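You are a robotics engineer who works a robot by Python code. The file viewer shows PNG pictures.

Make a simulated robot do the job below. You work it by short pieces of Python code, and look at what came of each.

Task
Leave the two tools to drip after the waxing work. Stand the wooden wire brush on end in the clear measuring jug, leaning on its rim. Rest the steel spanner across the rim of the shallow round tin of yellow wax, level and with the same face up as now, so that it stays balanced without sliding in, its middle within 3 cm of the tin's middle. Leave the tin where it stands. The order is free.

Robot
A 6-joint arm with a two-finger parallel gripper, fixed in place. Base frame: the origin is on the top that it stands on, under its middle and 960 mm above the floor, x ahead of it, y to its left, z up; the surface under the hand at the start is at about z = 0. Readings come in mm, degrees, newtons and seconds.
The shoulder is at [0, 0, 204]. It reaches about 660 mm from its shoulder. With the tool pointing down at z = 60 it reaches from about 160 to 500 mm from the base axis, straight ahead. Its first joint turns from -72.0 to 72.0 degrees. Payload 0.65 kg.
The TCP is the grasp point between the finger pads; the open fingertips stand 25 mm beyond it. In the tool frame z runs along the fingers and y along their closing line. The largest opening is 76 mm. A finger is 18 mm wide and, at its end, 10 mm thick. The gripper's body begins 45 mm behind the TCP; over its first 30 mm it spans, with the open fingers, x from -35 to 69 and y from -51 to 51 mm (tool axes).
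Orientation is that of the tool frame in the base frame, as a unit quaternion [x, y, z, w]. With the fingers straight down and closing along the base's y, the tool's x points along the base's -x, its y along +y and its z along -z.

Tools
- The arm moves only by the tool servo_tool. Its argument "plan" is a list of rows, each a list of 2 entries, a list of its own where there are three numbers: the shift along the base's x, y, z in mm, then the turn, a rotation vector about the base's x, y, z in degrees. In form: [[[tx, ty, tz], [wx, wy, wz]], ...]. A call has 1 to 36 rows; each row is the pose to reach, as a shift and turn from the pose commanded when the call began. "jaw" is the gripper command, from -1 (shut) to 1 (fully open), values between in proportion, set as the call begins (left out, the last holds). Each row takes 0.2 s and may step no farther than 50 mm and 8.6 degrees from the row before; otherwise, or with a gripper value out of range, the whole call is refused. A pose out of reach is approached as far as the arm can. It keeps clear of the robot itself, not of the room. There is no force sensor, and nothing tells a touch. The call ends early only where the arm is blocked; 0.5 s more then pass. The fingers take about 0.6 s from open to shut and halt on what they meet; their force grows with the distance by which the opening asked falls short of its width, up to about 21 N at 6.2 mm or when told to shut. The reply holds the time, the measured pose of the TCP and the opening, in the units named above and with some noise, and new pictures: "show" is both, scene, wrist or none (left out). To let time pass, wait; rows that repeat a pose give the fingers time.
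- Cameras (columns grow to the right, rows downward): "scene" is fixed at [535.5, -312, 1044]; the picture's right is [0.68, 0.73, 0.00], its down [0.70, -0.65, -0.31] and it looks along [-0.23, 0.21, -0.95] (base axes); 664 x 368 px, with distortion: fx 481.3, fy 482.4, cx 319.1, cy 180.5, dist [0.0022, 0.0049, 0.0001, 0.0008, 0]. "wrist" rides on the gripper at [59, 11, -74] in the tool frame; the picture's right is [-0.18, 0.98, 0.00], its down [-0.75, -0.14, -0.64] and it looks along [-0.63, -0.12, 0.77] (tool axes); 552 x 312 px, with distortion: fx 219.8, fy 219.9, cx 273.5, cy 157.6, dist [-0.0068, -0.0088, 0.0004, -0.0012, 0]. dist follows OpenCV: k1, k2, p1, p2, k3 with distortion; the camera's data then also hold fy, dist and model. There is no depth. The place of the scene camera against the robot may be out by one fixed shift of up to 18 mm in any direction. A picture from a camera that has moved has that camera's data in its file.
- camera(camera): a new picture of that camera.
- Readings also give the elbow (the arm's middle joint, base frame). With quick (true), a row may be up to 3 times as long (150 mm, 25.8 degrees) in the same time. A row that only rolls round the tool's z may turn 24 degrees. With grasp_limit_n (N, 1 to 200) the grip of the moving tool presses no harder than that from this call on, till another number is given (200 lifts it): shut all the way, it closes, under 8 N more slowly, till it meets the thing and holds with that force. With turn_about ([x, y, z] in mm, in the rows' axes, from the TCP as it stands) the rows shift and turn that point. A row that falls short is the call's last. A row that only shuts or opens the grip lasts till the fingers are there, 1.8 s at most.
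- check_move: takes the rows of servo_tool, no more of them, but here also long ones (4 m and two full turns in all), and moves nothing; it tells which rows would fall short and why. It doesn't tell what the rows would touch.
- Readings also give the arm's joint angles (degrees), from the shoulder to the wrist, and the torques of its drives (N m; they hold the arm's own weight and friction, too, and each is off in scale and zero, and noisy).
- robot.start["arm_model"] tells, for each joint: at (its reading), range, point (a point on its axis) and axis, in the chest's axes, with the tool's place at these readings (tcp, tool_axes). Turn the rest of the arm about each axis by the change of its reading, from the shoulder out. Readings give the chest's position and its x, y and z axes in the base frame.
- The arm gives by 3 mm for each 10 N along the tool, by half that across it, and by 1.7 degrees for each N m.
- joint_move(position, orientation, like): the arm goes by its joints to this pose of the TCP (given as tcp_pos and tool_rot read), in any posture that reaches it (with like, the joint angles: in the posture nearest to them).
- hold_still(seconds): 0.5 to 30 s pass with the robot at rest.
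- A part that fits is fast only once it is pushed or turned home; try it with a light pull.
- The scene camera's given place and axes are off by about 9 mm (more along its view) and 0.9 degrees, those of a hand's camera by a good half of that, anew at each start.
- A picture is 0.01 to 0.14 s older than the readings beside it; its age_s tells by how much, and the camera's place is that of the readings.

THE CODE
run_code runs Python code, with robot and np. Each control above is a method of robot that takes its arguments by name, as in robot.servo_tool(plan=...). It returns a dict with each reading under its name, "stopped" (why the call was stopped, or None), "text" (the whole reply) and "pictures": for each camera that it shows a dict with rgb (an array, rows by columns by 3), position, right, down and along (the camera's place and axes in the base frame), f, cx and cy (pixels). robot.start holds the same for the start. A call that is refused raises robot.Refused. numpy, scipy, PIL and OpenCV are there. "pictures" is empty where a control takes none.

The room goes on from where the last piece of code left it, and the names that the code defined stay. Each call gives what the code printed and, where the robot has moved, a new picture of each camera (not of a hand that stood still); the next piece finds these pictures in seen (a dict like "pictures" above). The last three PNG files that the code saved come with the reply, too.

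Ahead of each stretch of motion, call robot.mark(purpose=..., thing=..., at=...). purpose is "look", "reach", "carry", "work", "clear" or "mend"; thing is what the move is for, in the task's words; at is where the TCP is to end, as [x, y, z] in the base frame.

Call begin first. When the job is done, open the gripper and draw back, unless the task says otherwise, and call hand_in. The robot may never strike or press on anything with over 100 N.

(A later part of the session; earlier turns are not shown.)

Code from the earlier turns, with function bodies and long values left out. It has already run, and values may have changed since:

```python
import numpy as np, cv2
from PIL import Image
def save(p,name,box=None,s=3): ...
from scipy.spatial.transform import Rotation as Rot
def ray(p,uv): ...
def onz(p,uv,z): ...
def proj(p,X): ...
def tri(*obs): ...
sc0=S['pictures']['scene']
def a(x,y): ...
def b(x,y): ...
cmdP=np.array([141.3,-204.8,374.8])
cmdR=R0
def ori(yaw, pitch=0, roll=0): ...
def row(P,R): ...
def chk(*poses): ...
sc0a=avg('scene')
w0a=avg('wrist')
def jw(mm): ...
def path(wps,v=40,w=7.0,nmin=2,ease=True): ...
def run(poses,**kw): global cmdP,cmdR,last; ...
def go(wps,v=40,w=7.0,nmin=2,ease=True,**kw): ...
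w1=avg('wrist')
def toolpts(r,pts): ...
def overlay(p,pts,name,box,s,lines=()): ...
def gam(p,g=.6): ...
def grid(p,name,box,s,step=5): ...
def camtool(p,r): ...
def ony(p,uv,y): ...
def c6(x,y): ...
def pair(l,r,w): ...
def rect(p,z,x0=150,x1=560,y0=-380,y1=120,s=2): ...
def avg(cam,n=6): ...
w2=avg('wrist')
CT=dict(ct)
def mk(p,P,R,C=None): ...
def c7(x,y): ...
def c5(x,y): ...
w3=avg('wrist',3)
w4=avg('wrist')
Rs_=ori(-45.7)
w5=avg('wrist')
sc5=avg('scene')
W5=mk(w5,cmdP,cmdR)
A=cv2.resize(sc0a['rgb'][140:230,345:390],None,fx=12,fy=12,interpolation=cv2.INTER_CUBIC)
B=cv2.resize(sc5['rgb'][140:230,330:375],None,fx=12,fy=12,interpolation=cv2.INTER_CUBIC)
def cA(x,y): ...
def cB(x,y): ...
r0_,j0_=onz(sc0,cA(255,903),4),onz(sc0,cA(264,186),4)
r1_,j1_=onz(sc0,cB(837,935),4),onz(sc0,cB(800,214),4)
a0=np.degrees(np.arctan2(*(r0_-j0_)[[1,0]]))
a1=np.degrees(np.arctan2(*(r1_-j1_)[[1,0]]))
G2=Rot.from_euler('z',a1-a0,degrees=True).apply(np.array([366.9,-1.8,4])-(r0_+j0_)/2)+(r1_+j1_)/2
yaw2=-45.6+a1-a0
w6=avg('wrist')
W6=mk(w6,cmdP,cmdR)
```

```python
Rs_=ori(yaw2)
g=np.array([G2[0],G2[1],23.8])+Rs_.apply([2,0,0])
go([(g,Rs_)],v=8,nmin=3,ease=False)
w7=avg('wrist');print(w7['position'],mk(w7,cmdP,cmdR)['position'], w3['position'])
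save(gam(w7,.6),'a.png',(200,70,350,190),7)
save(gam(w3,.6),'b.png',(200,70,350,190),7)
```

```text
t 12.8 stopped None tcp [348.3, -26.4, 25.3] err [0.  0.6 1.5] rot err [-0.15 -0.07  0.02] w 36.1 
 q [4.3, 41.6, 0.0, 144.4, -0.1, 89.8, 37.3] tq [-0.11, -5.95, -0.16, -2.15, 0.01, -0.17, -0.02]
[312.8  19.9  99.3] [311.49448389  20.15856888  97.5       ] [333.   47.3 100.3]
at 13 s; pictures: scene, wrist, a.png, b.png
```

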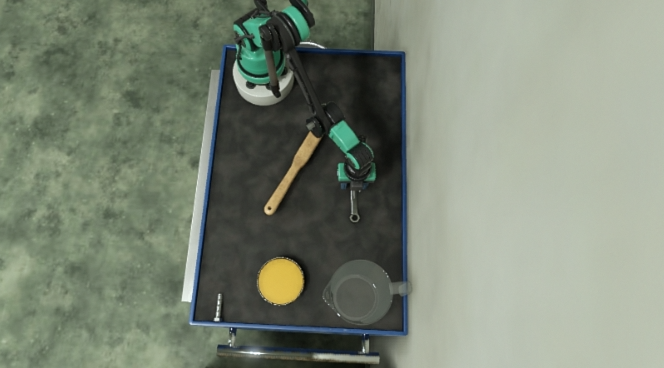

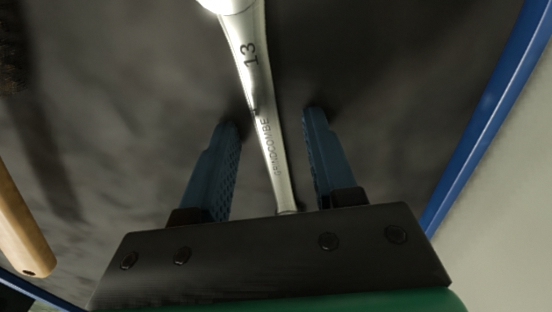

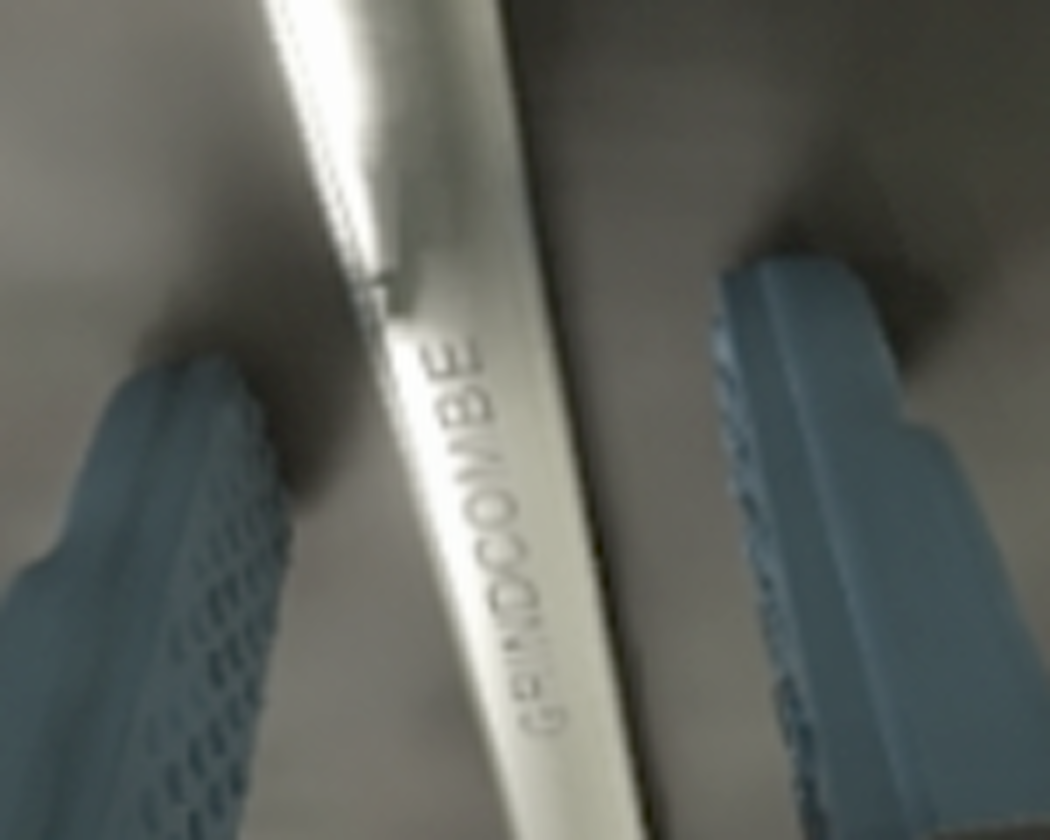

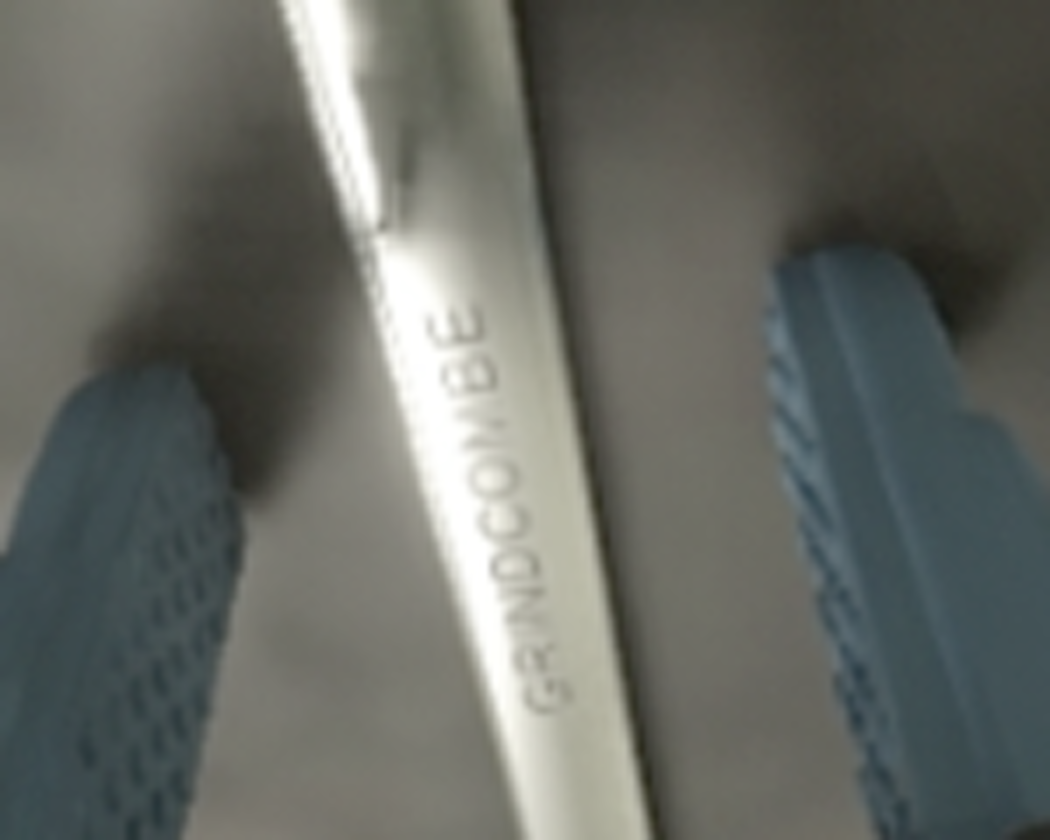

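```python
run([(cmdP+[0,0,-1.5],cmdR)])
w8=avg('wrist');print(w8['position'])
def shift(p,q,box):
    g=lambda z:cv2.cvtColor(z['rgb'],cv2.COLOR_RGB2GRAY).astype(np.float32)[box[1]:box[3],box[0]:box[2]]
    M=np.eye(2,3,dtype=np.float32)
    c,M=cv2.findTransformECC(g(p),g(q),M,cv2.MOTION_TRANSLATION,(3,100,1e-6),None,1);return M[:,2].round(2),round(c,3)
for bx in [(235,35,265,70),(255,115,285,180),(10,235,65,285),(440,120,510,200),(200,0,270,25)]: print(bx,shift(w7,w8,bx))
Wa=mk(w7,[0,0,25.3],cmdR);Wb=mk(w7,[0,0,24.3],cmdR)
for uv,z in[((250,52),4),((270,150),4),((30,270),36),((475,160),5)]:
    X=onz(Wa,uv,z);print('per mm',(proj(Wb,X)-uv).round(2))
save(gam(w8,.6),'a.png',(200,70,350,190),7)
```

```text
t 13.3 stopped None tcp [348.3, -26.4, 25.3] err [0.  0.6 3. ] rot err [-0.15 -0.07  0.02] w 36.1 
 q [4.3, 41.6, 0.0, 144.4, -0.1, 89.8, 37.3] tq [0.0, -4.57, -0.17, -1.45, 0.06, -0.05, -0.03]
[312.9  19.9  99.3]
(235, 35, 265, 70) (array([ 0.06, -0.02], dtype=float32), 0.999)
(255, 115, 285, 180) (array([-0.  ,  0.02], dtype=float32), 0.999)
(10, 235, 65, 285) (array([-0.06,  0.09], dtype=float32), 0.999)
(440, 120, 510, 200) (array([-0.01,  0.09], dtype=float32), 0.999)
(200, 0, 270, 25) (array([0.05, 0.13], dtype=float32), 0.998)
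per mm [[-0.21  0.68]]
per mm [[-0.02  1.13]]
per mm [[-1.1   1.44]]
per mm [[1.2  1.15]]
at 13 s; pictures: scene, wrist, a.png
```

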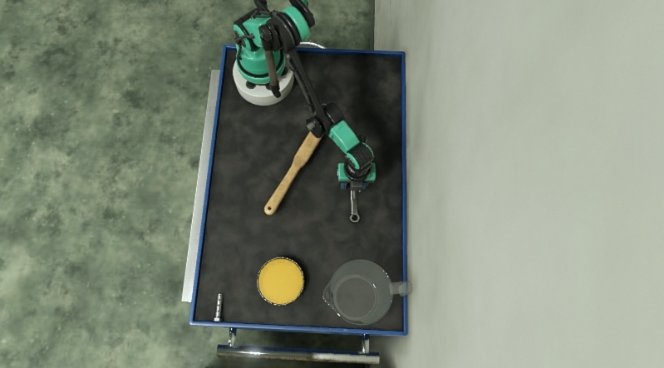

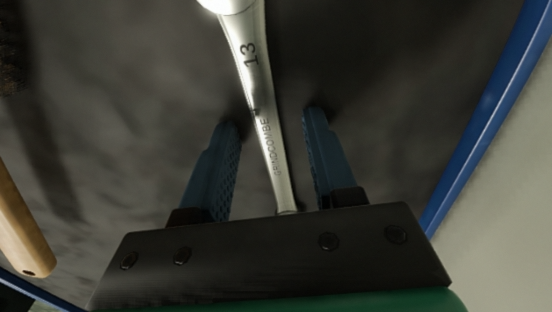

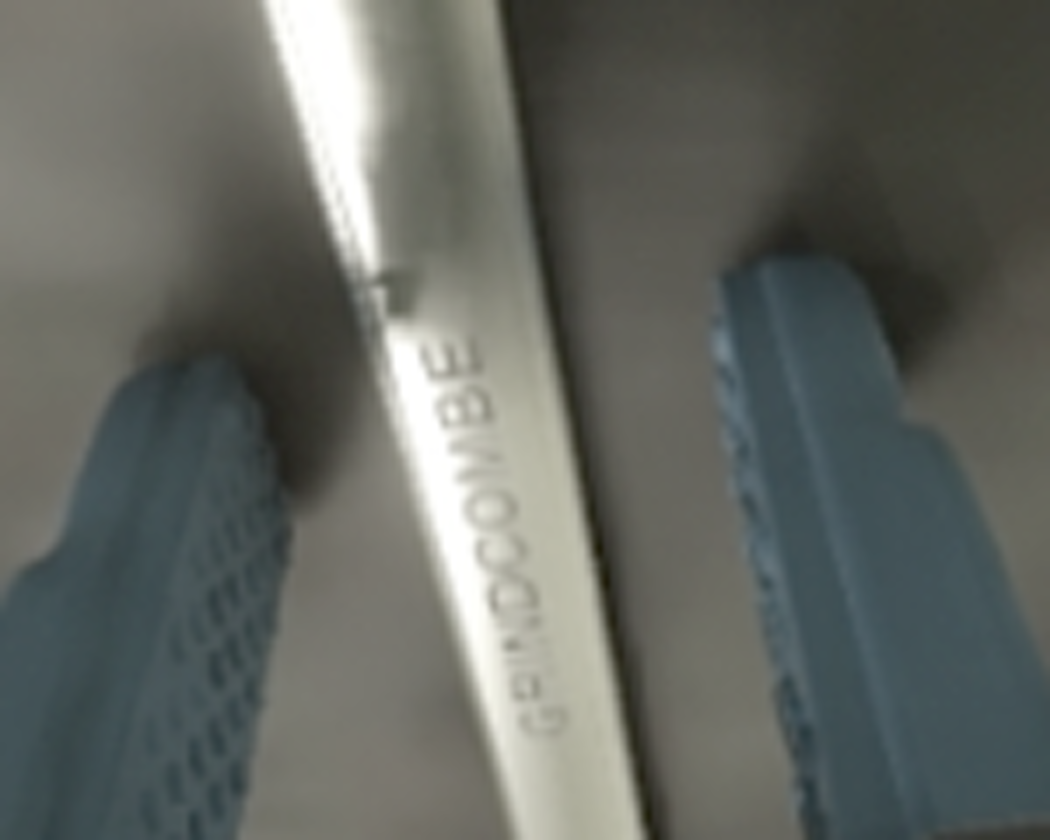

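```python
P=cmdP+[0,0,1.6]
run([(P,cmdR)]*7,jaw=-1,grasp_limit_n=11)
w9=avg('wrist');print(w9['position'])
save(gam(w9,.6),'a.png',(200,0,350,220),5)
```

```text
t 15.1 stopped None tcp [348.4, -26.4, 25.3] err [0.1 0.6 1.4] rot err [-0.15 -0.07  0.02] w 13.1 
 q [4.3, 41.6, 0.0, 144.4, -0.1, 89.8, 37.3] tq [-0.09, -6.46, -0.12, -2.68, 0.02, -0.03, 0.0]
[312.9  19.9  99.3]
at 15 s; pictures: scene, wrist, a.png
```

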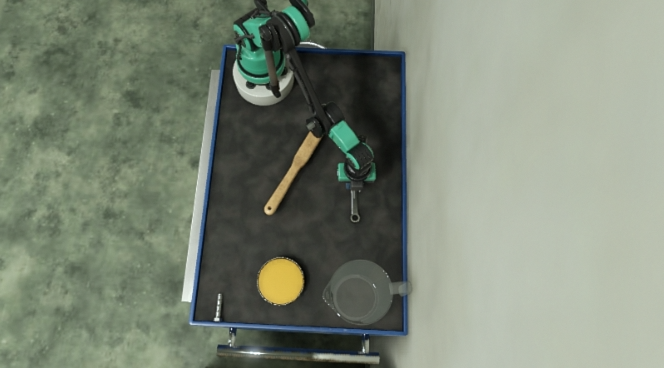

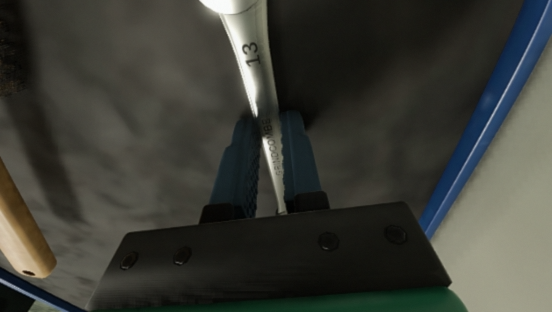

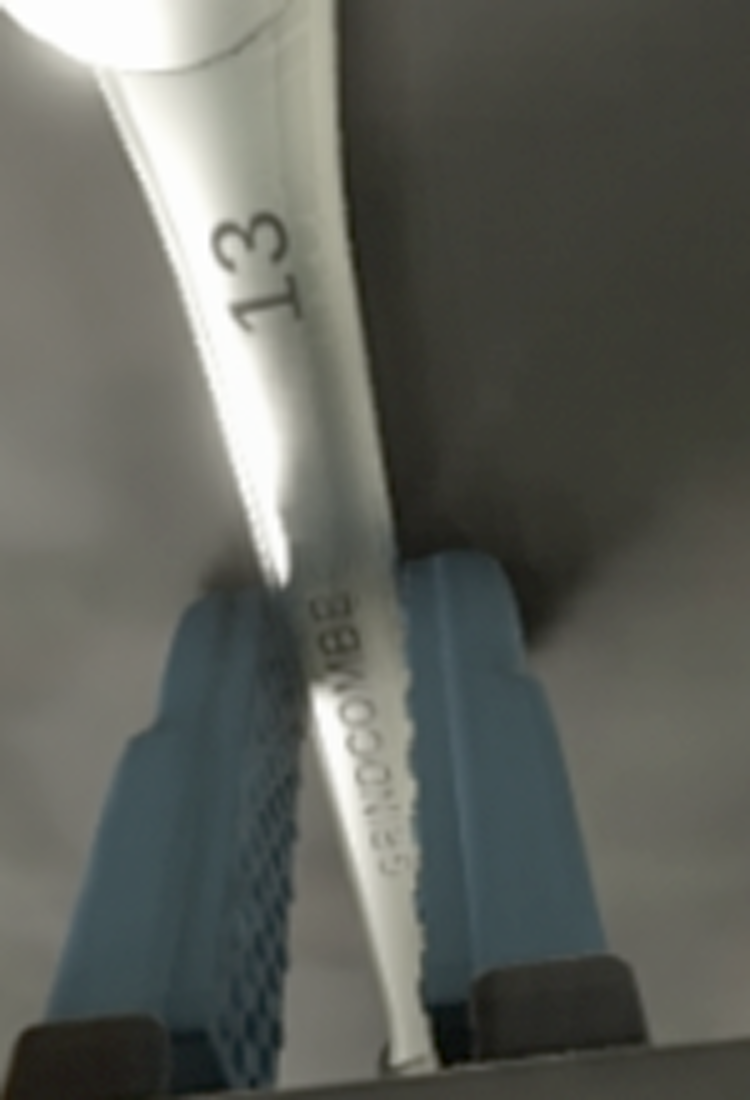

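```python
robot.mark(purpose='carry',thing='steel spanner',at=[399,-295,55])
go([(cmdP+[0,0,17],cmdR)],v=7,nmin=4)
w10=avg('wrist');print(w10['position'])
for bx in [(238,38,262,70),(262,115,280,178)]: print(bx,shift(w9,w10,bx))
save(gam(w10,.6),'a.png',(200,0,350,220),5)
```

```text
t 16.4 stopped None tcp [349.3, -25.8, 42.7] err [1.  1.2 1.8] rot err [-0.15 -0.07  0.02] w 13.1 
 q [4.3, 37.9, 0.0, 140.8, -0.1, 89.8, 37.3] tq [-0.19, -6.68, -0.2, -3.01, 0.02, -0.04, -0.01]
[313.8  22.1 115.4]
(238, 38, 262, 70) (array([-0.05, -0.  ], dtype=float32), 1.0)
(262, 115, 280, 178) (array([-0.01,  0.04], dtype=float32), 1.0)
at 16 s; pictures: scene, wrist, a.png
```

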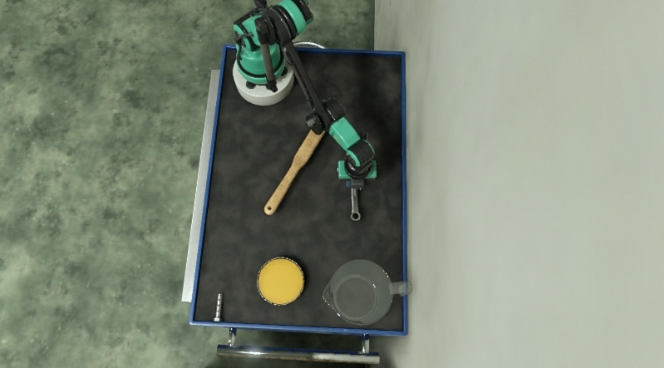

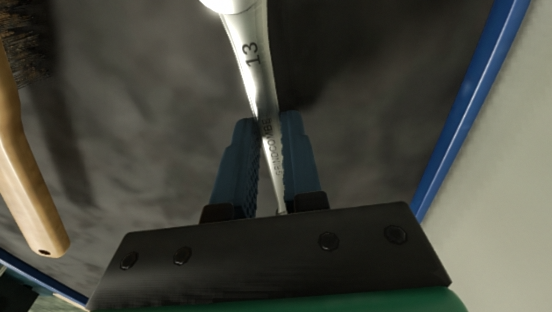

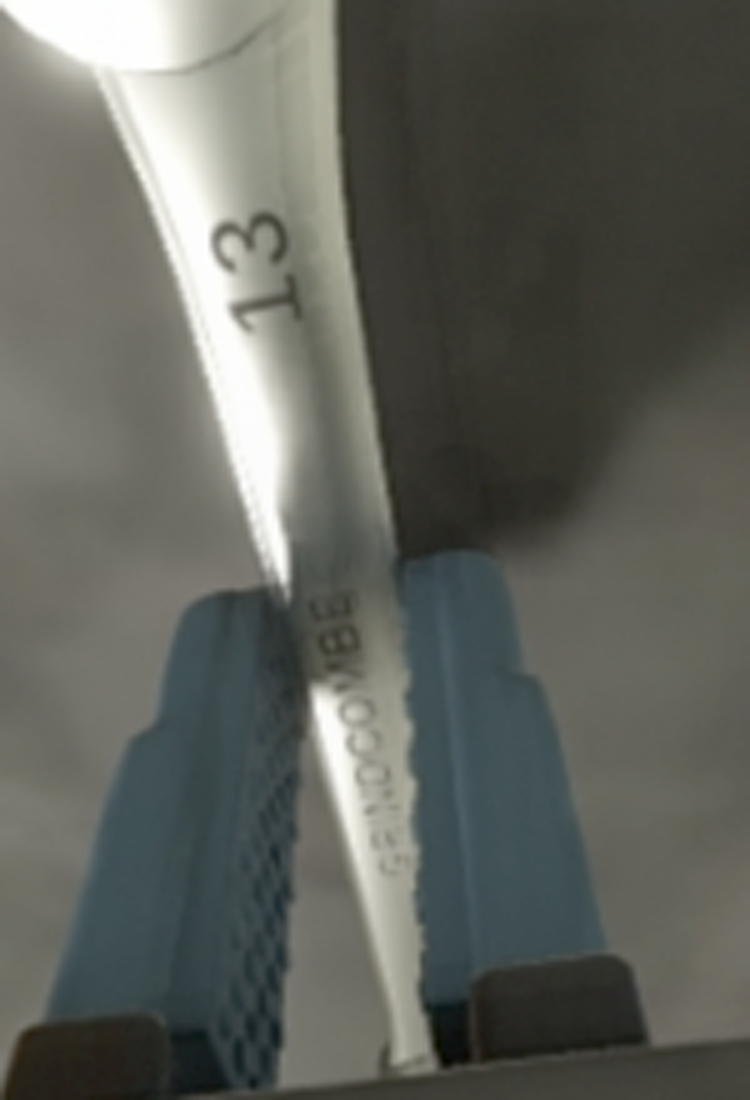

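```python
def tile(items,name,s=14,h=14):
    ims=[]
    for p,uv in items:
        x,y=int(round(uv[0])),int(round(uv[1]));im=cv2.copyMakeBorder(gam(p,.75)['rgb'],h,h,h,h,cv2.BORDER_CONSTANT)[y:y+2*h+1,x:x+2*h+1]
        im=cv2.resize(im,None,fx=s,fy=s,interpolation=cv2.INTER_CUBIC).copy()
        c=(int((uv[0]-x+h+.5)*s),int((uv[1]-y+h+.5)*s));cv2.drawMarker(im,c,(255,0,0),cv2.MARKER_CROSS,10,1);ims.append(im)
    while len(ims)%4: ims.append(np.zeros_like(ims[0]))
    Image.fromarray(np.vstack([np.hstack(ims[i:i+4]) for i in range(0,len(ims),4)])).save(name)
OBS={'hole':[('s',a(398,713)),('0',b(846,296)),('1',b(279,625)),('2',(46.5,258)),('6',(44,250)),('7',(29,272))],
'c1':[('s',a(940,1211)),('0',b(940,604)),('5',b(1597,503))],
'c2':[('s',a(86,1171)),('0',b(523,415)),('5',b(459,650))],
'bolt':[('s',a(200,1056)),('0',b(613,396)),('5',b(511,530))]}
IM={'s':sc0a,'0':w0a,'1':w1,'2':w2,'3':w3,'5':w5,'6':w6,'7':w7}
tile([(IM[v],uv) for k in OBS for v,uv in OBS[k]],'a.png',s=11)
save(gam(w5,.8),'b.png',(380,60,552,312),5)
```

```text
at 16 s; pictures: a.png, b.png
```

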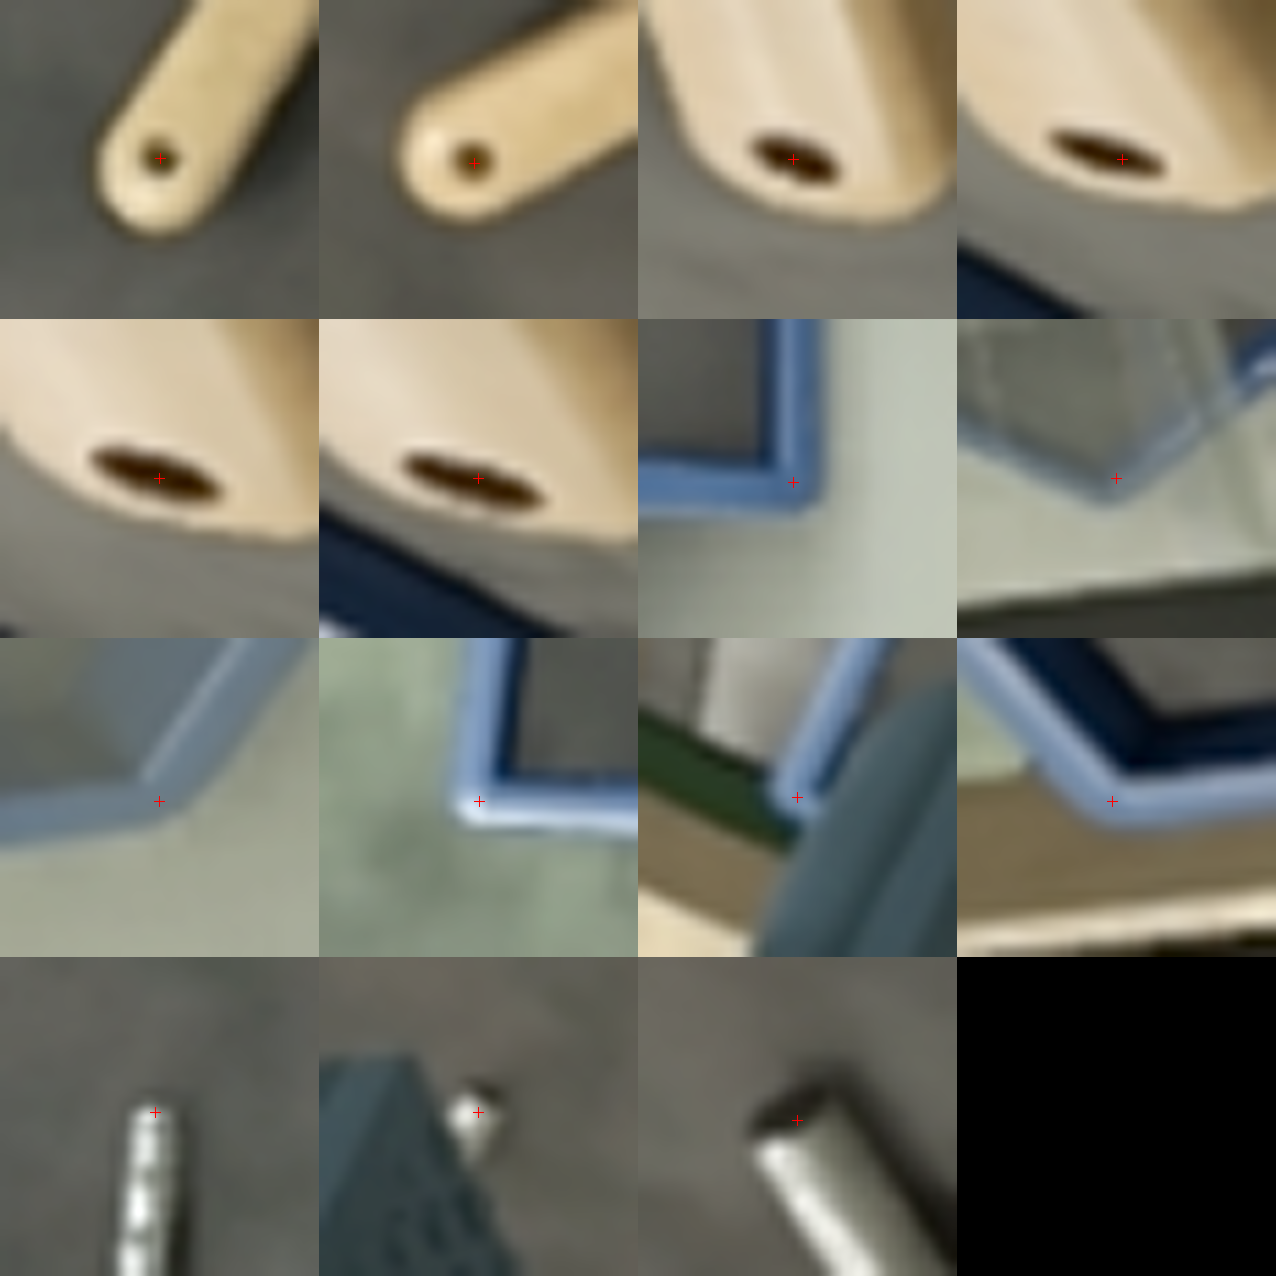

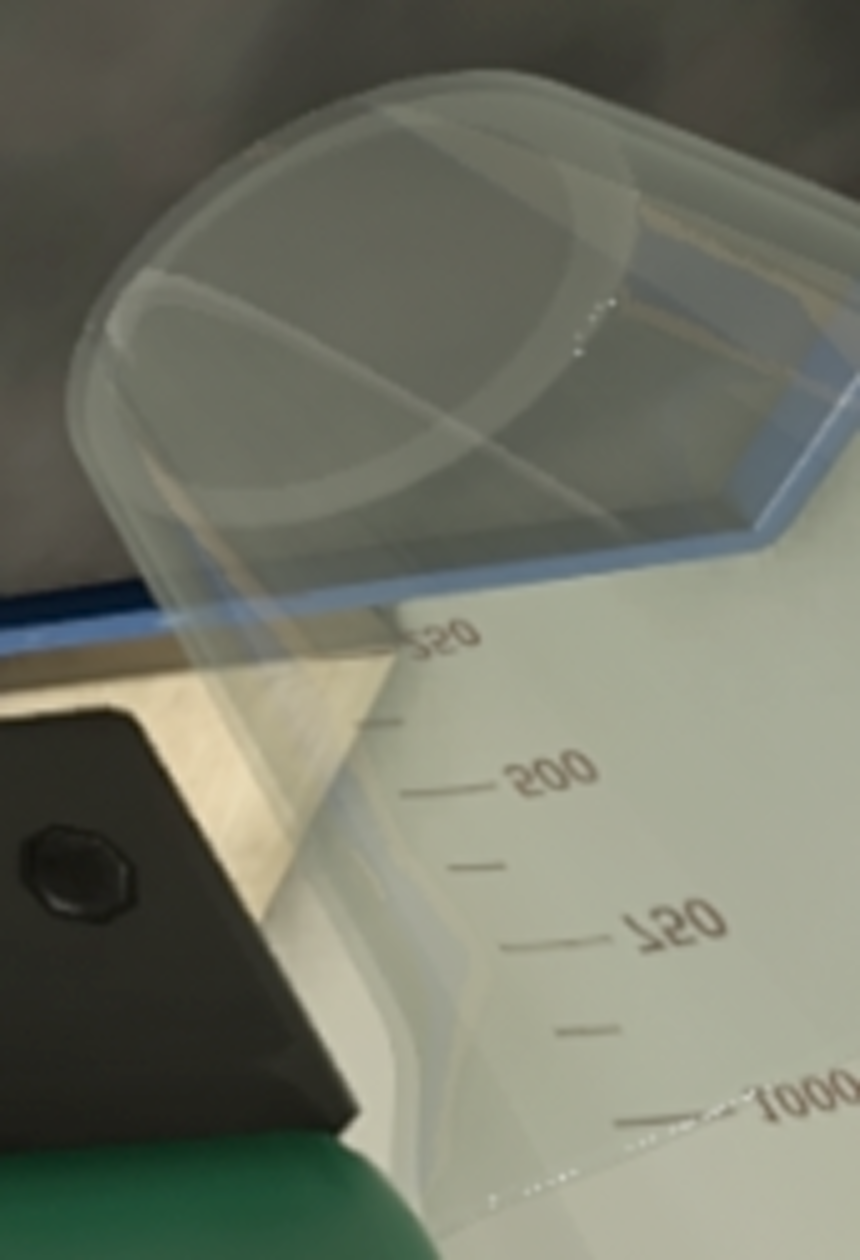

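```python
from scipy.optimize import least_squares
def c4(x,y): return (150+(x+.5)/4-.5,(y+.5)/4-.5)
def cr(x0,y0,s): return lambda x,y:(x0+(x+.5)/s-.5,y0+(y+.5)/s-.5)
OBS['hole']=[('s',a(397.7,713)),('0',b(846,296)),('1',(92.9,208.0)),('2',(45.2,257.5)),('6',(43.7,249.8)),('7',(28.5,272.3))]
OBS['c1'][1]=('0',(312.4,201.8))
del OBS['bolt']
OBS['ring']=[('s',cA(255,903)),('1',c7(429,1105)),('2',c5(707,985))]
OBS['3']=[('1',c7(270,172)),('2',c5(537,158)),('3',c4(394,170))]
OBS['E']=[('1',c7(327,520)),('2',c5(601,494)),('3',c4(459,464))]
OBS['G']=[('1',c7(380,808)),('2',c5(656,742)),('3',c4(513,678))]
OBS['notch']=[('s',cA(264,186)),('0',cr(260,10,8)(1143,655))]
POSE={'0':([141.2,-204.9,374.8],Rot.from_quat([-0.001,1,-0.002,0.001])),'1':([357.8,-.4,104.1],ori(-45.5)),'2':([364.6,-3.1,47.8],ori(-45.6)),'3':([366.9,-1.9,26.9],ori(-45.6)),
'5':([367.9,-254.3,101.0],ori(-45.6)),'6':([350.0,-28.2,41.5],ori(yaw2)),'7':([348.7,-26.8,25.3],ori(yaw2))}
t9=cr(210,70,9);t12=cr(245,245,12);t8=cr(220,110,8);j5=cr(380,60,5);j10=cr(310,245,10)
CIRC={'tin':[('5',t9(*q)) for q in[(625,213),(480,228),(350,275),(260,335),(180,420),(122,540),(104,620),(125,755),(180,855),(225,900),(830,993),(950,935),(1060,800),(1112,660),(1108,560),(1060,420),(980,335),(880,270),(760,228)]]
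 +[('s',t12(*q)) for q in[(400,150),(452,150),(508,160),(570,185),(617,220),(665,282),(690,340),(708,440),(688,540),(650,600),(545,683),(480,714),(360,715),(243,657),(205,615),(165,545),(149,460),(162,325),(240,225),(330,175)]]
 +[('0',t8(*q)) for q in[(290,190),(355,200),(230,203),(172,232),(135,310),(185,412),(235,438),(345,443),(405,408),(452,335),(440,270)]],
'tinb':[('5',t9(*q)) for q in[(600,98),(480,118),(380,165),(270,255),(200,345),(720,110),(850,160)]],
'jugb':[('5',j5(*q)) for q in[(480,70),(370,90),(260,145),(165,222),(90,325),(66,400)]]+[('0',t8(*q)) for q in[(650,427),(570,447),(520,485),(730,447),(775,490)]],
'jugr':[('s',j10(*q)) for q in[(510,143),(400,162),(300,220),(230,310),(640,172),(735,245),(795,335),(829,500),(805,605),(740,705),(640,778),(520,803),(400,783)]]+[('5',j5(*q)) for q in[(494,1200),(560,1177),(640,1143),(700,1117),(760,1095),(850,1058)]]}
FING=[(c6(455,253),c6(961,166),44.1,1),(c6(289,283),c6(1146,137),76,1),(c6(510,385),c6(962,293),44.1,-1),(c6(355,420),c6(1139,285),76,-1),(c5(414,605),c5(763,545),36.1,1)]
def adj(C,d):
    q=dict(C);R=Rot.from_rotvec(d[3:],degrees=True);q['position']=np.array(C['position'])+d[:3]
    for k in('right','down','along'): q[k]=R.apply(C[k])
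    return q
lm=list(OBS);vs=list(POSE)
def unpack(x):
    C=adj(CT,x[:6]);cams={'s':adj(sc0a,x[6:12])};i=12
    for v in vs:
        cams[v]=mk(IM[v],np.array(POSE[v][0])+x[i:i+3],Rot.from_rotvec(x[i+3:i+6],degrees=True)*POSE[v][1],C);i+=6
    L={k:x[i+3*j:i+3*j+3] for j,k in enumerate(lm)};i+=3*len(lm)
    return C,cams,L,x[i:]
def circ(c,z,r,n=180):
    t=np.linspace(0,2*np.pi,n+1);return np.stack([c[0]+r*np.cos(t),c[1]+r*np.sin(t),np.full(n+1,z)],1)
def cdist(cam,uvs,c,z,r):
    P=proj(cam,circ(c,z,r));A_,B_=P[:-1],P[1:];D=B_-A_;out=[]
    for u in uvs:
        t=np.clip(((u-A_)*D).sum(1)/(D*D).sum(1),0,1);d=np.linalg.norm(A_+t[:,None]*D-u,axis=1);k=d.argmin()
        out.append((D[k,0]*(u-A_[k])[1]-D[k,1]*(u-A_[k])[0])/np.linalg.norm(D[k]))
    return out
def res(x):
    C,cams,L,e=unpack(x);r=[x[:3]/3,x[3:6]/.4,x[6:9]/9,x[9:12]/.7,(x[12:12+6*len(vs)].reshape(-1,6)/[.6,.6,.5,.1,.1,.1]).ravel()]
    for k in lm:
        for v,uv in OBS[k]: r.append((proj(cams[v],L[k])[0]-uv)/(.8 if k in('c1','c2','notch') else .4))
    tx,ty,tz,tr,tb,jx,jy,jb,jz,jr,fw,fz=e
    for k,(c,z,rr) in {'tin':((tx,ty),tz,tr),'tinb':((tx,ty),1,tb),'jugb':((jx,jy),1.5,jb),'jugr':((jx,jy),jz,jr)}.items():
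        for v in set(v for v,_ in CIRC[k]): r.append(np.array(cdist(cams[v],[np.array(u) for vv,u in CIRC[k] if vv==v],c,z,rr))/.6)
    for l,rr,w,sg in FING:
        r.append((proj(C,[sg*fw,-w/2,fz])[0]-l)/(.7 if sg>0 else 1.5));r.append((proj(C,[sg*fw,w/2,fz])[0]-rr)/(.7 if sg>0 else 2))
    r.append([(fz-24.7)/.7,(fw-8)/1.5,(tb-tr+1)/1,(L['E'][2]-4.8)/1,(L['G'][2]-4.8)/1,(L['3'][2]-4.8)/1,(L['c1'][2]-L['c2'][2])/.5])
    return np.concatenate([np.ravel(q) for q in r])
cams0={'s':sc0a,**{v:mk(IM[v],*POSE[v]) for v in vs}}
x0=np.r_[np.zeros(12+6*len(vs)),np.concatenate([tri(*[(cams0[v],uv) for v,uv in OBS[k]])[0] for k in lm]),399,-295,28,51,50,528,-202,50,145,62,8,25]
sol=least_squares(res,x0,loss='soft_l1',x_scale='jac',max_nfev=40)
C,cams,L,e=unpack(sol.x);sd=np.sqrt(np.diag(np.linalg.inv(sol.jac.T@sol.jac)))
print(sol.cost,len(sol.fun),sol.x[:12].round(2));print({k:v.round(1) for k,v in L.items()});print(e.round(1),sd[-12:].round(1))
tx,ty,tz,tr,tb,jx,jy,jb,jz,jr,fw,fz=e
LL=[circ((tx,ty),tz,tr),circ((tx,ty),1,tb),circ((jx,jy),1.5,jb),circ((jx,jy),jz,jr)]
overlay(gam(cams['5']),[],'a.png',(0,0,552,312),3,LL)
overlay(gam(cams['s']),[],'b.png',(245,245,425,340),7,LL)
```

```text
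84.62166637266041 220 [ 3.36  2.71 -3.23 -0.26 -0.08  0.03  3.72 -7.91  6.73  0.46 -0.11  0.17]
{'hole': array([ 271.5, -210.1,   37.5]), 'c1': array([ 654. , -173.6,    9.2]), 'c2': array([ 338.6, -486.4,    9.2]), 'ring': array([421.7, -58.2,   6.2]), '3': array([336.6,  29.1,   4.9]), 'E': array([360.5,   3.8,   4.6]), 'G': array([386.8, -22.5,   4.8]), 'notch': array([320. ,  45.7,   0.8])}
[ 402.1 -294.6   24.2   49.    48.8  533.4 -199.    49.9  119.8   61.
    7.5   24.7] [0.8 0.9 1.2 0.3 0.7 1.2 1.  0.9 1.2 0.5 0.4 0.6]
at 16 s; pictures: a.png, b.png
```

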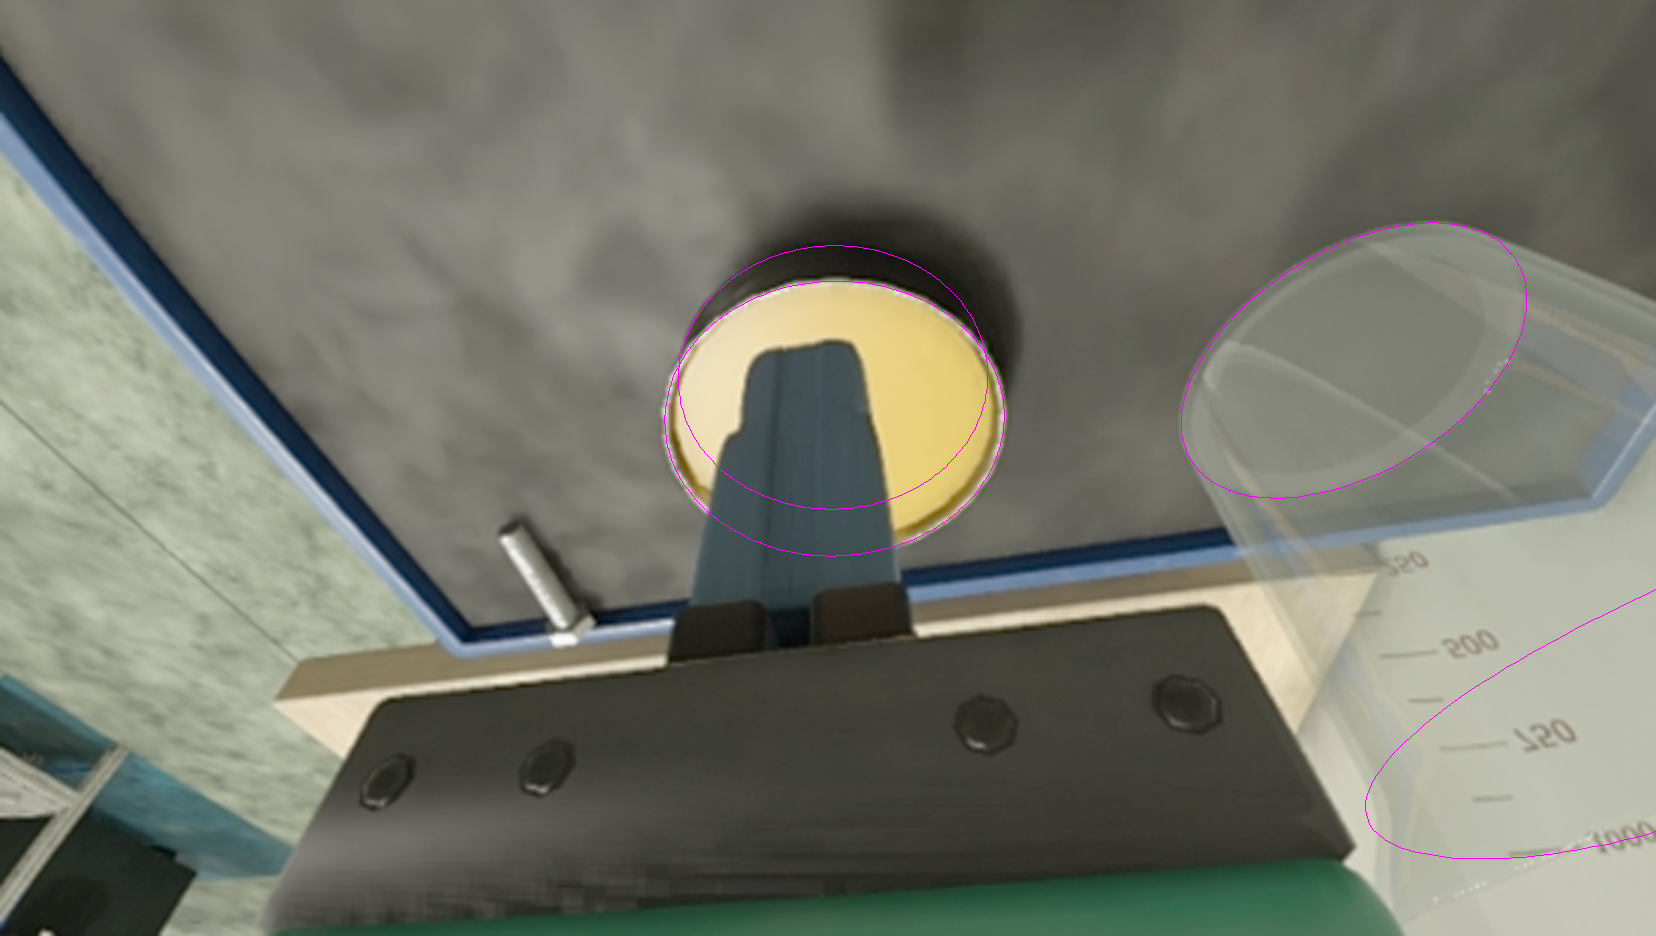

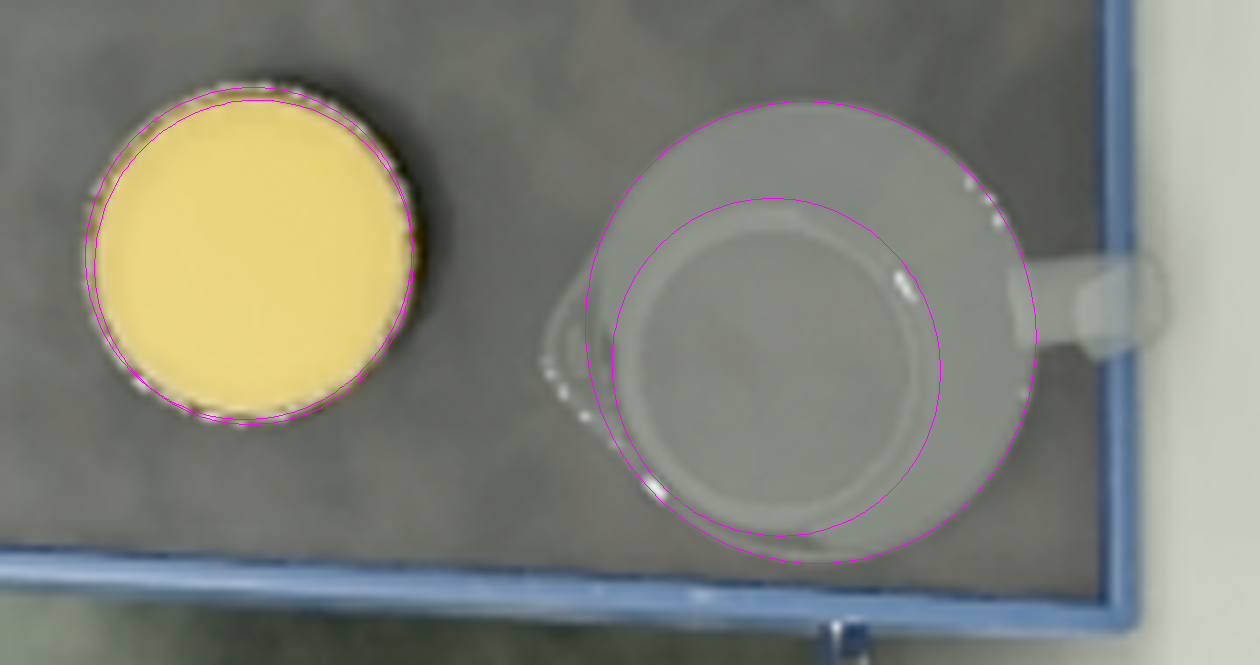

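```python
x1=sol.x.copy();x1[-4]=152;x1[-3]=59
sol=least_squares(res,x1,loss='soft_l1',x_scale='jac',max_nfev=40)
C,cams,L,e=unpack(sol.x);sd=np.sqrt(np.diag(np.linalg.inv(sol.jac.T@sol.jac)))
print(sol.cost,len(sol.fun),sol.x[:12].round(2));print({k:v.round(1) for k,v in L.items()});print(e.round(1),sd[-12:].round(1))
tx,ty,tz,tr,tb,jx,jy,jb,jz,jr,fw,fz=e
LL=[circ((tx,ty),tz,tr),circ((tx,ty),1,tb),circ((jx,jy),1.5,jb),circ((jx,jy),jz,jr)]
overlay(gam(cams['5']),[],'a.png',(0,0,552,312),3,LL)
overlay(gam(cams['s']),[],'b.png',(245,245,425,340),7,LL)
print('spout',onz(cams['s'],j10(125,510),jz),'handle',onz(cams['s'],j10(1020,430),jz-15))
```

```text
52.201251229752124 220 [ 3.64  3.06 -2.95 -0.1  -0.26  0.06  2.59  1.   11.04 -0.03 -0.21  0.4 ]
{'hole': array([ 271.3, -210.7,   38.1]), 'c1': array([ 654.1, -174.3,    9.3]), 'c2': array([ 339. , -488.2,    9.4]), 'ring': array([421.5, -58.2,   6.6]), '3': array([336.6,  29. ,   4.9]), 'E': array([360.5,   3.7,   4.5]), 'G': array([386.8, -22.7,   4.9]), 'notch': array([319.6,  44.3,   2.1])}
[ 402.4 -295.    24.7   49.    48.6  533.7 -200.1   49.9  143.    59.6
    7.5   24.7] [0.8 0.9 1.2 0.3 0.7 1.3 1.  0.9 0.9 0.5 0.4 0.6]
spout [ 491.28645379 -257.84977007  142.97363319] handle [ 594.10742012 -122.60275415  127.97363319]
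at 16 s; pictures: a.png, b.png
```

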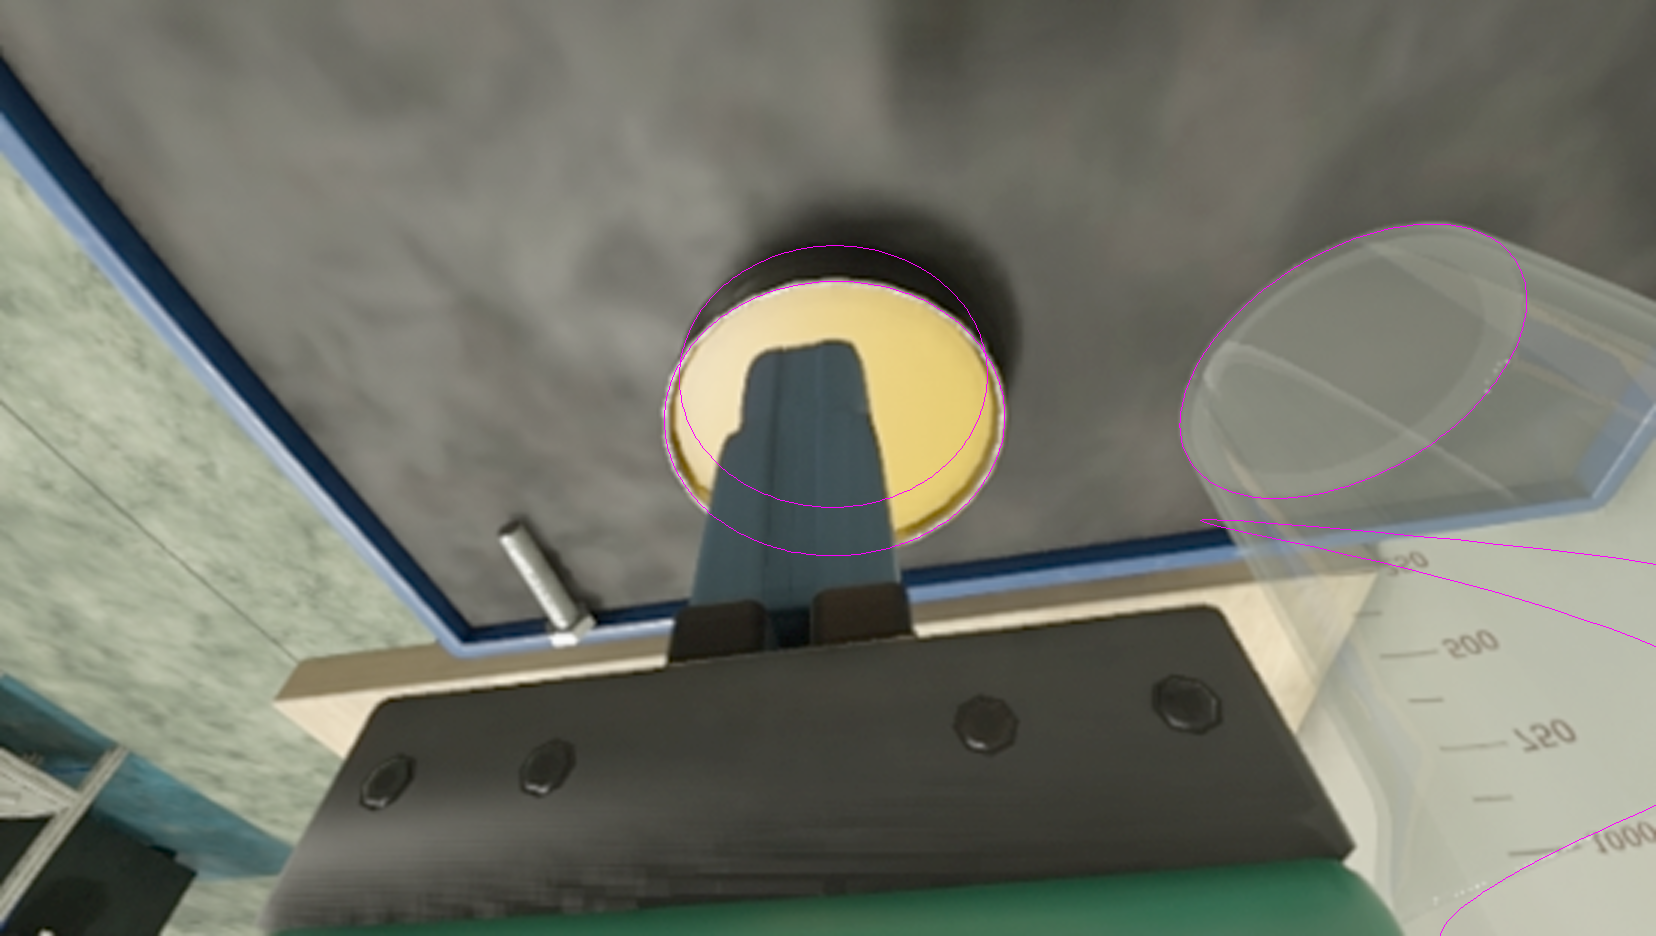

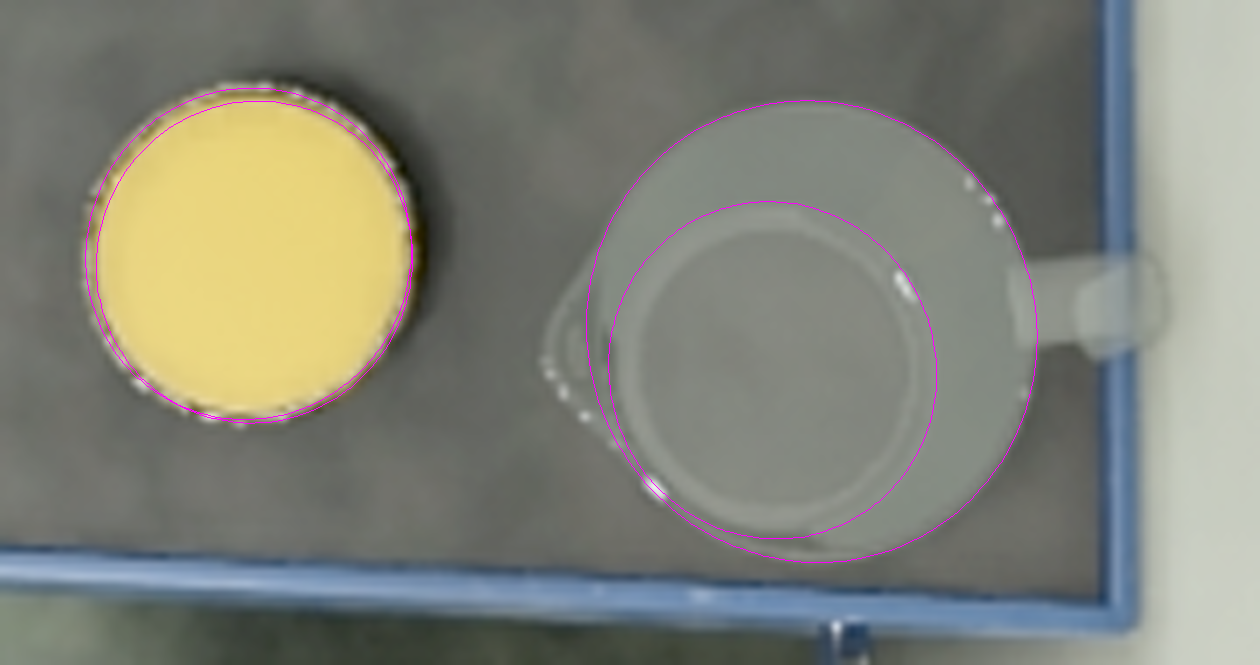

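```python
T=np.array([399.4,-292.3])
pl=path([([352,-50,62],Rs_),([367,-145,72],Rs_),([384,-240,74],Rs_),([397,-286,70],Rs_),([T[0],T[1],57],Rs_)],v=24)
print(len(pl),chk(*pl),chk(([T[0],T[1],47],Rs_)))
run(pl)
w11=avg('wrist');sc11=avg('scene');print(w11['position'])
for bx in [(238,38,262,70),(262,115,280,178)]: print(bx,shift(w9,w11,bx))
W11=mk(w11,last['tcp_pos'],cmdR,C)
overlay(gam(W11,.8),[],'a.png',(120,0,420,230),5,[circ((tx,ty),tz,tr)])
```

```text
14 every row is in reach every row is in reach
t 19.6 stopped None tcp [400.1, -292.7, 56.7] err [ 0.7 -0.4 -0.3] rot err [-0.15 -0.07  0.02] w 13.1 
 q [36.2, 78.7, 0.0, 95.9, 0.0, 89.8, 5.4] tq [-0.4, -10.21, -0.21, -3.97, -0.01, -0.07, 0.03]
[ 363.2 -245.6  131.2]
(238, 38, 262, 70) (array([0.45, 0.19], dtype=float32), 0.933)
(262, 115, 280, 178) (array([0.48, 0.27], dtype=float32), 0.857)
at 20 s; pictures: scene, wrist, a.png
```

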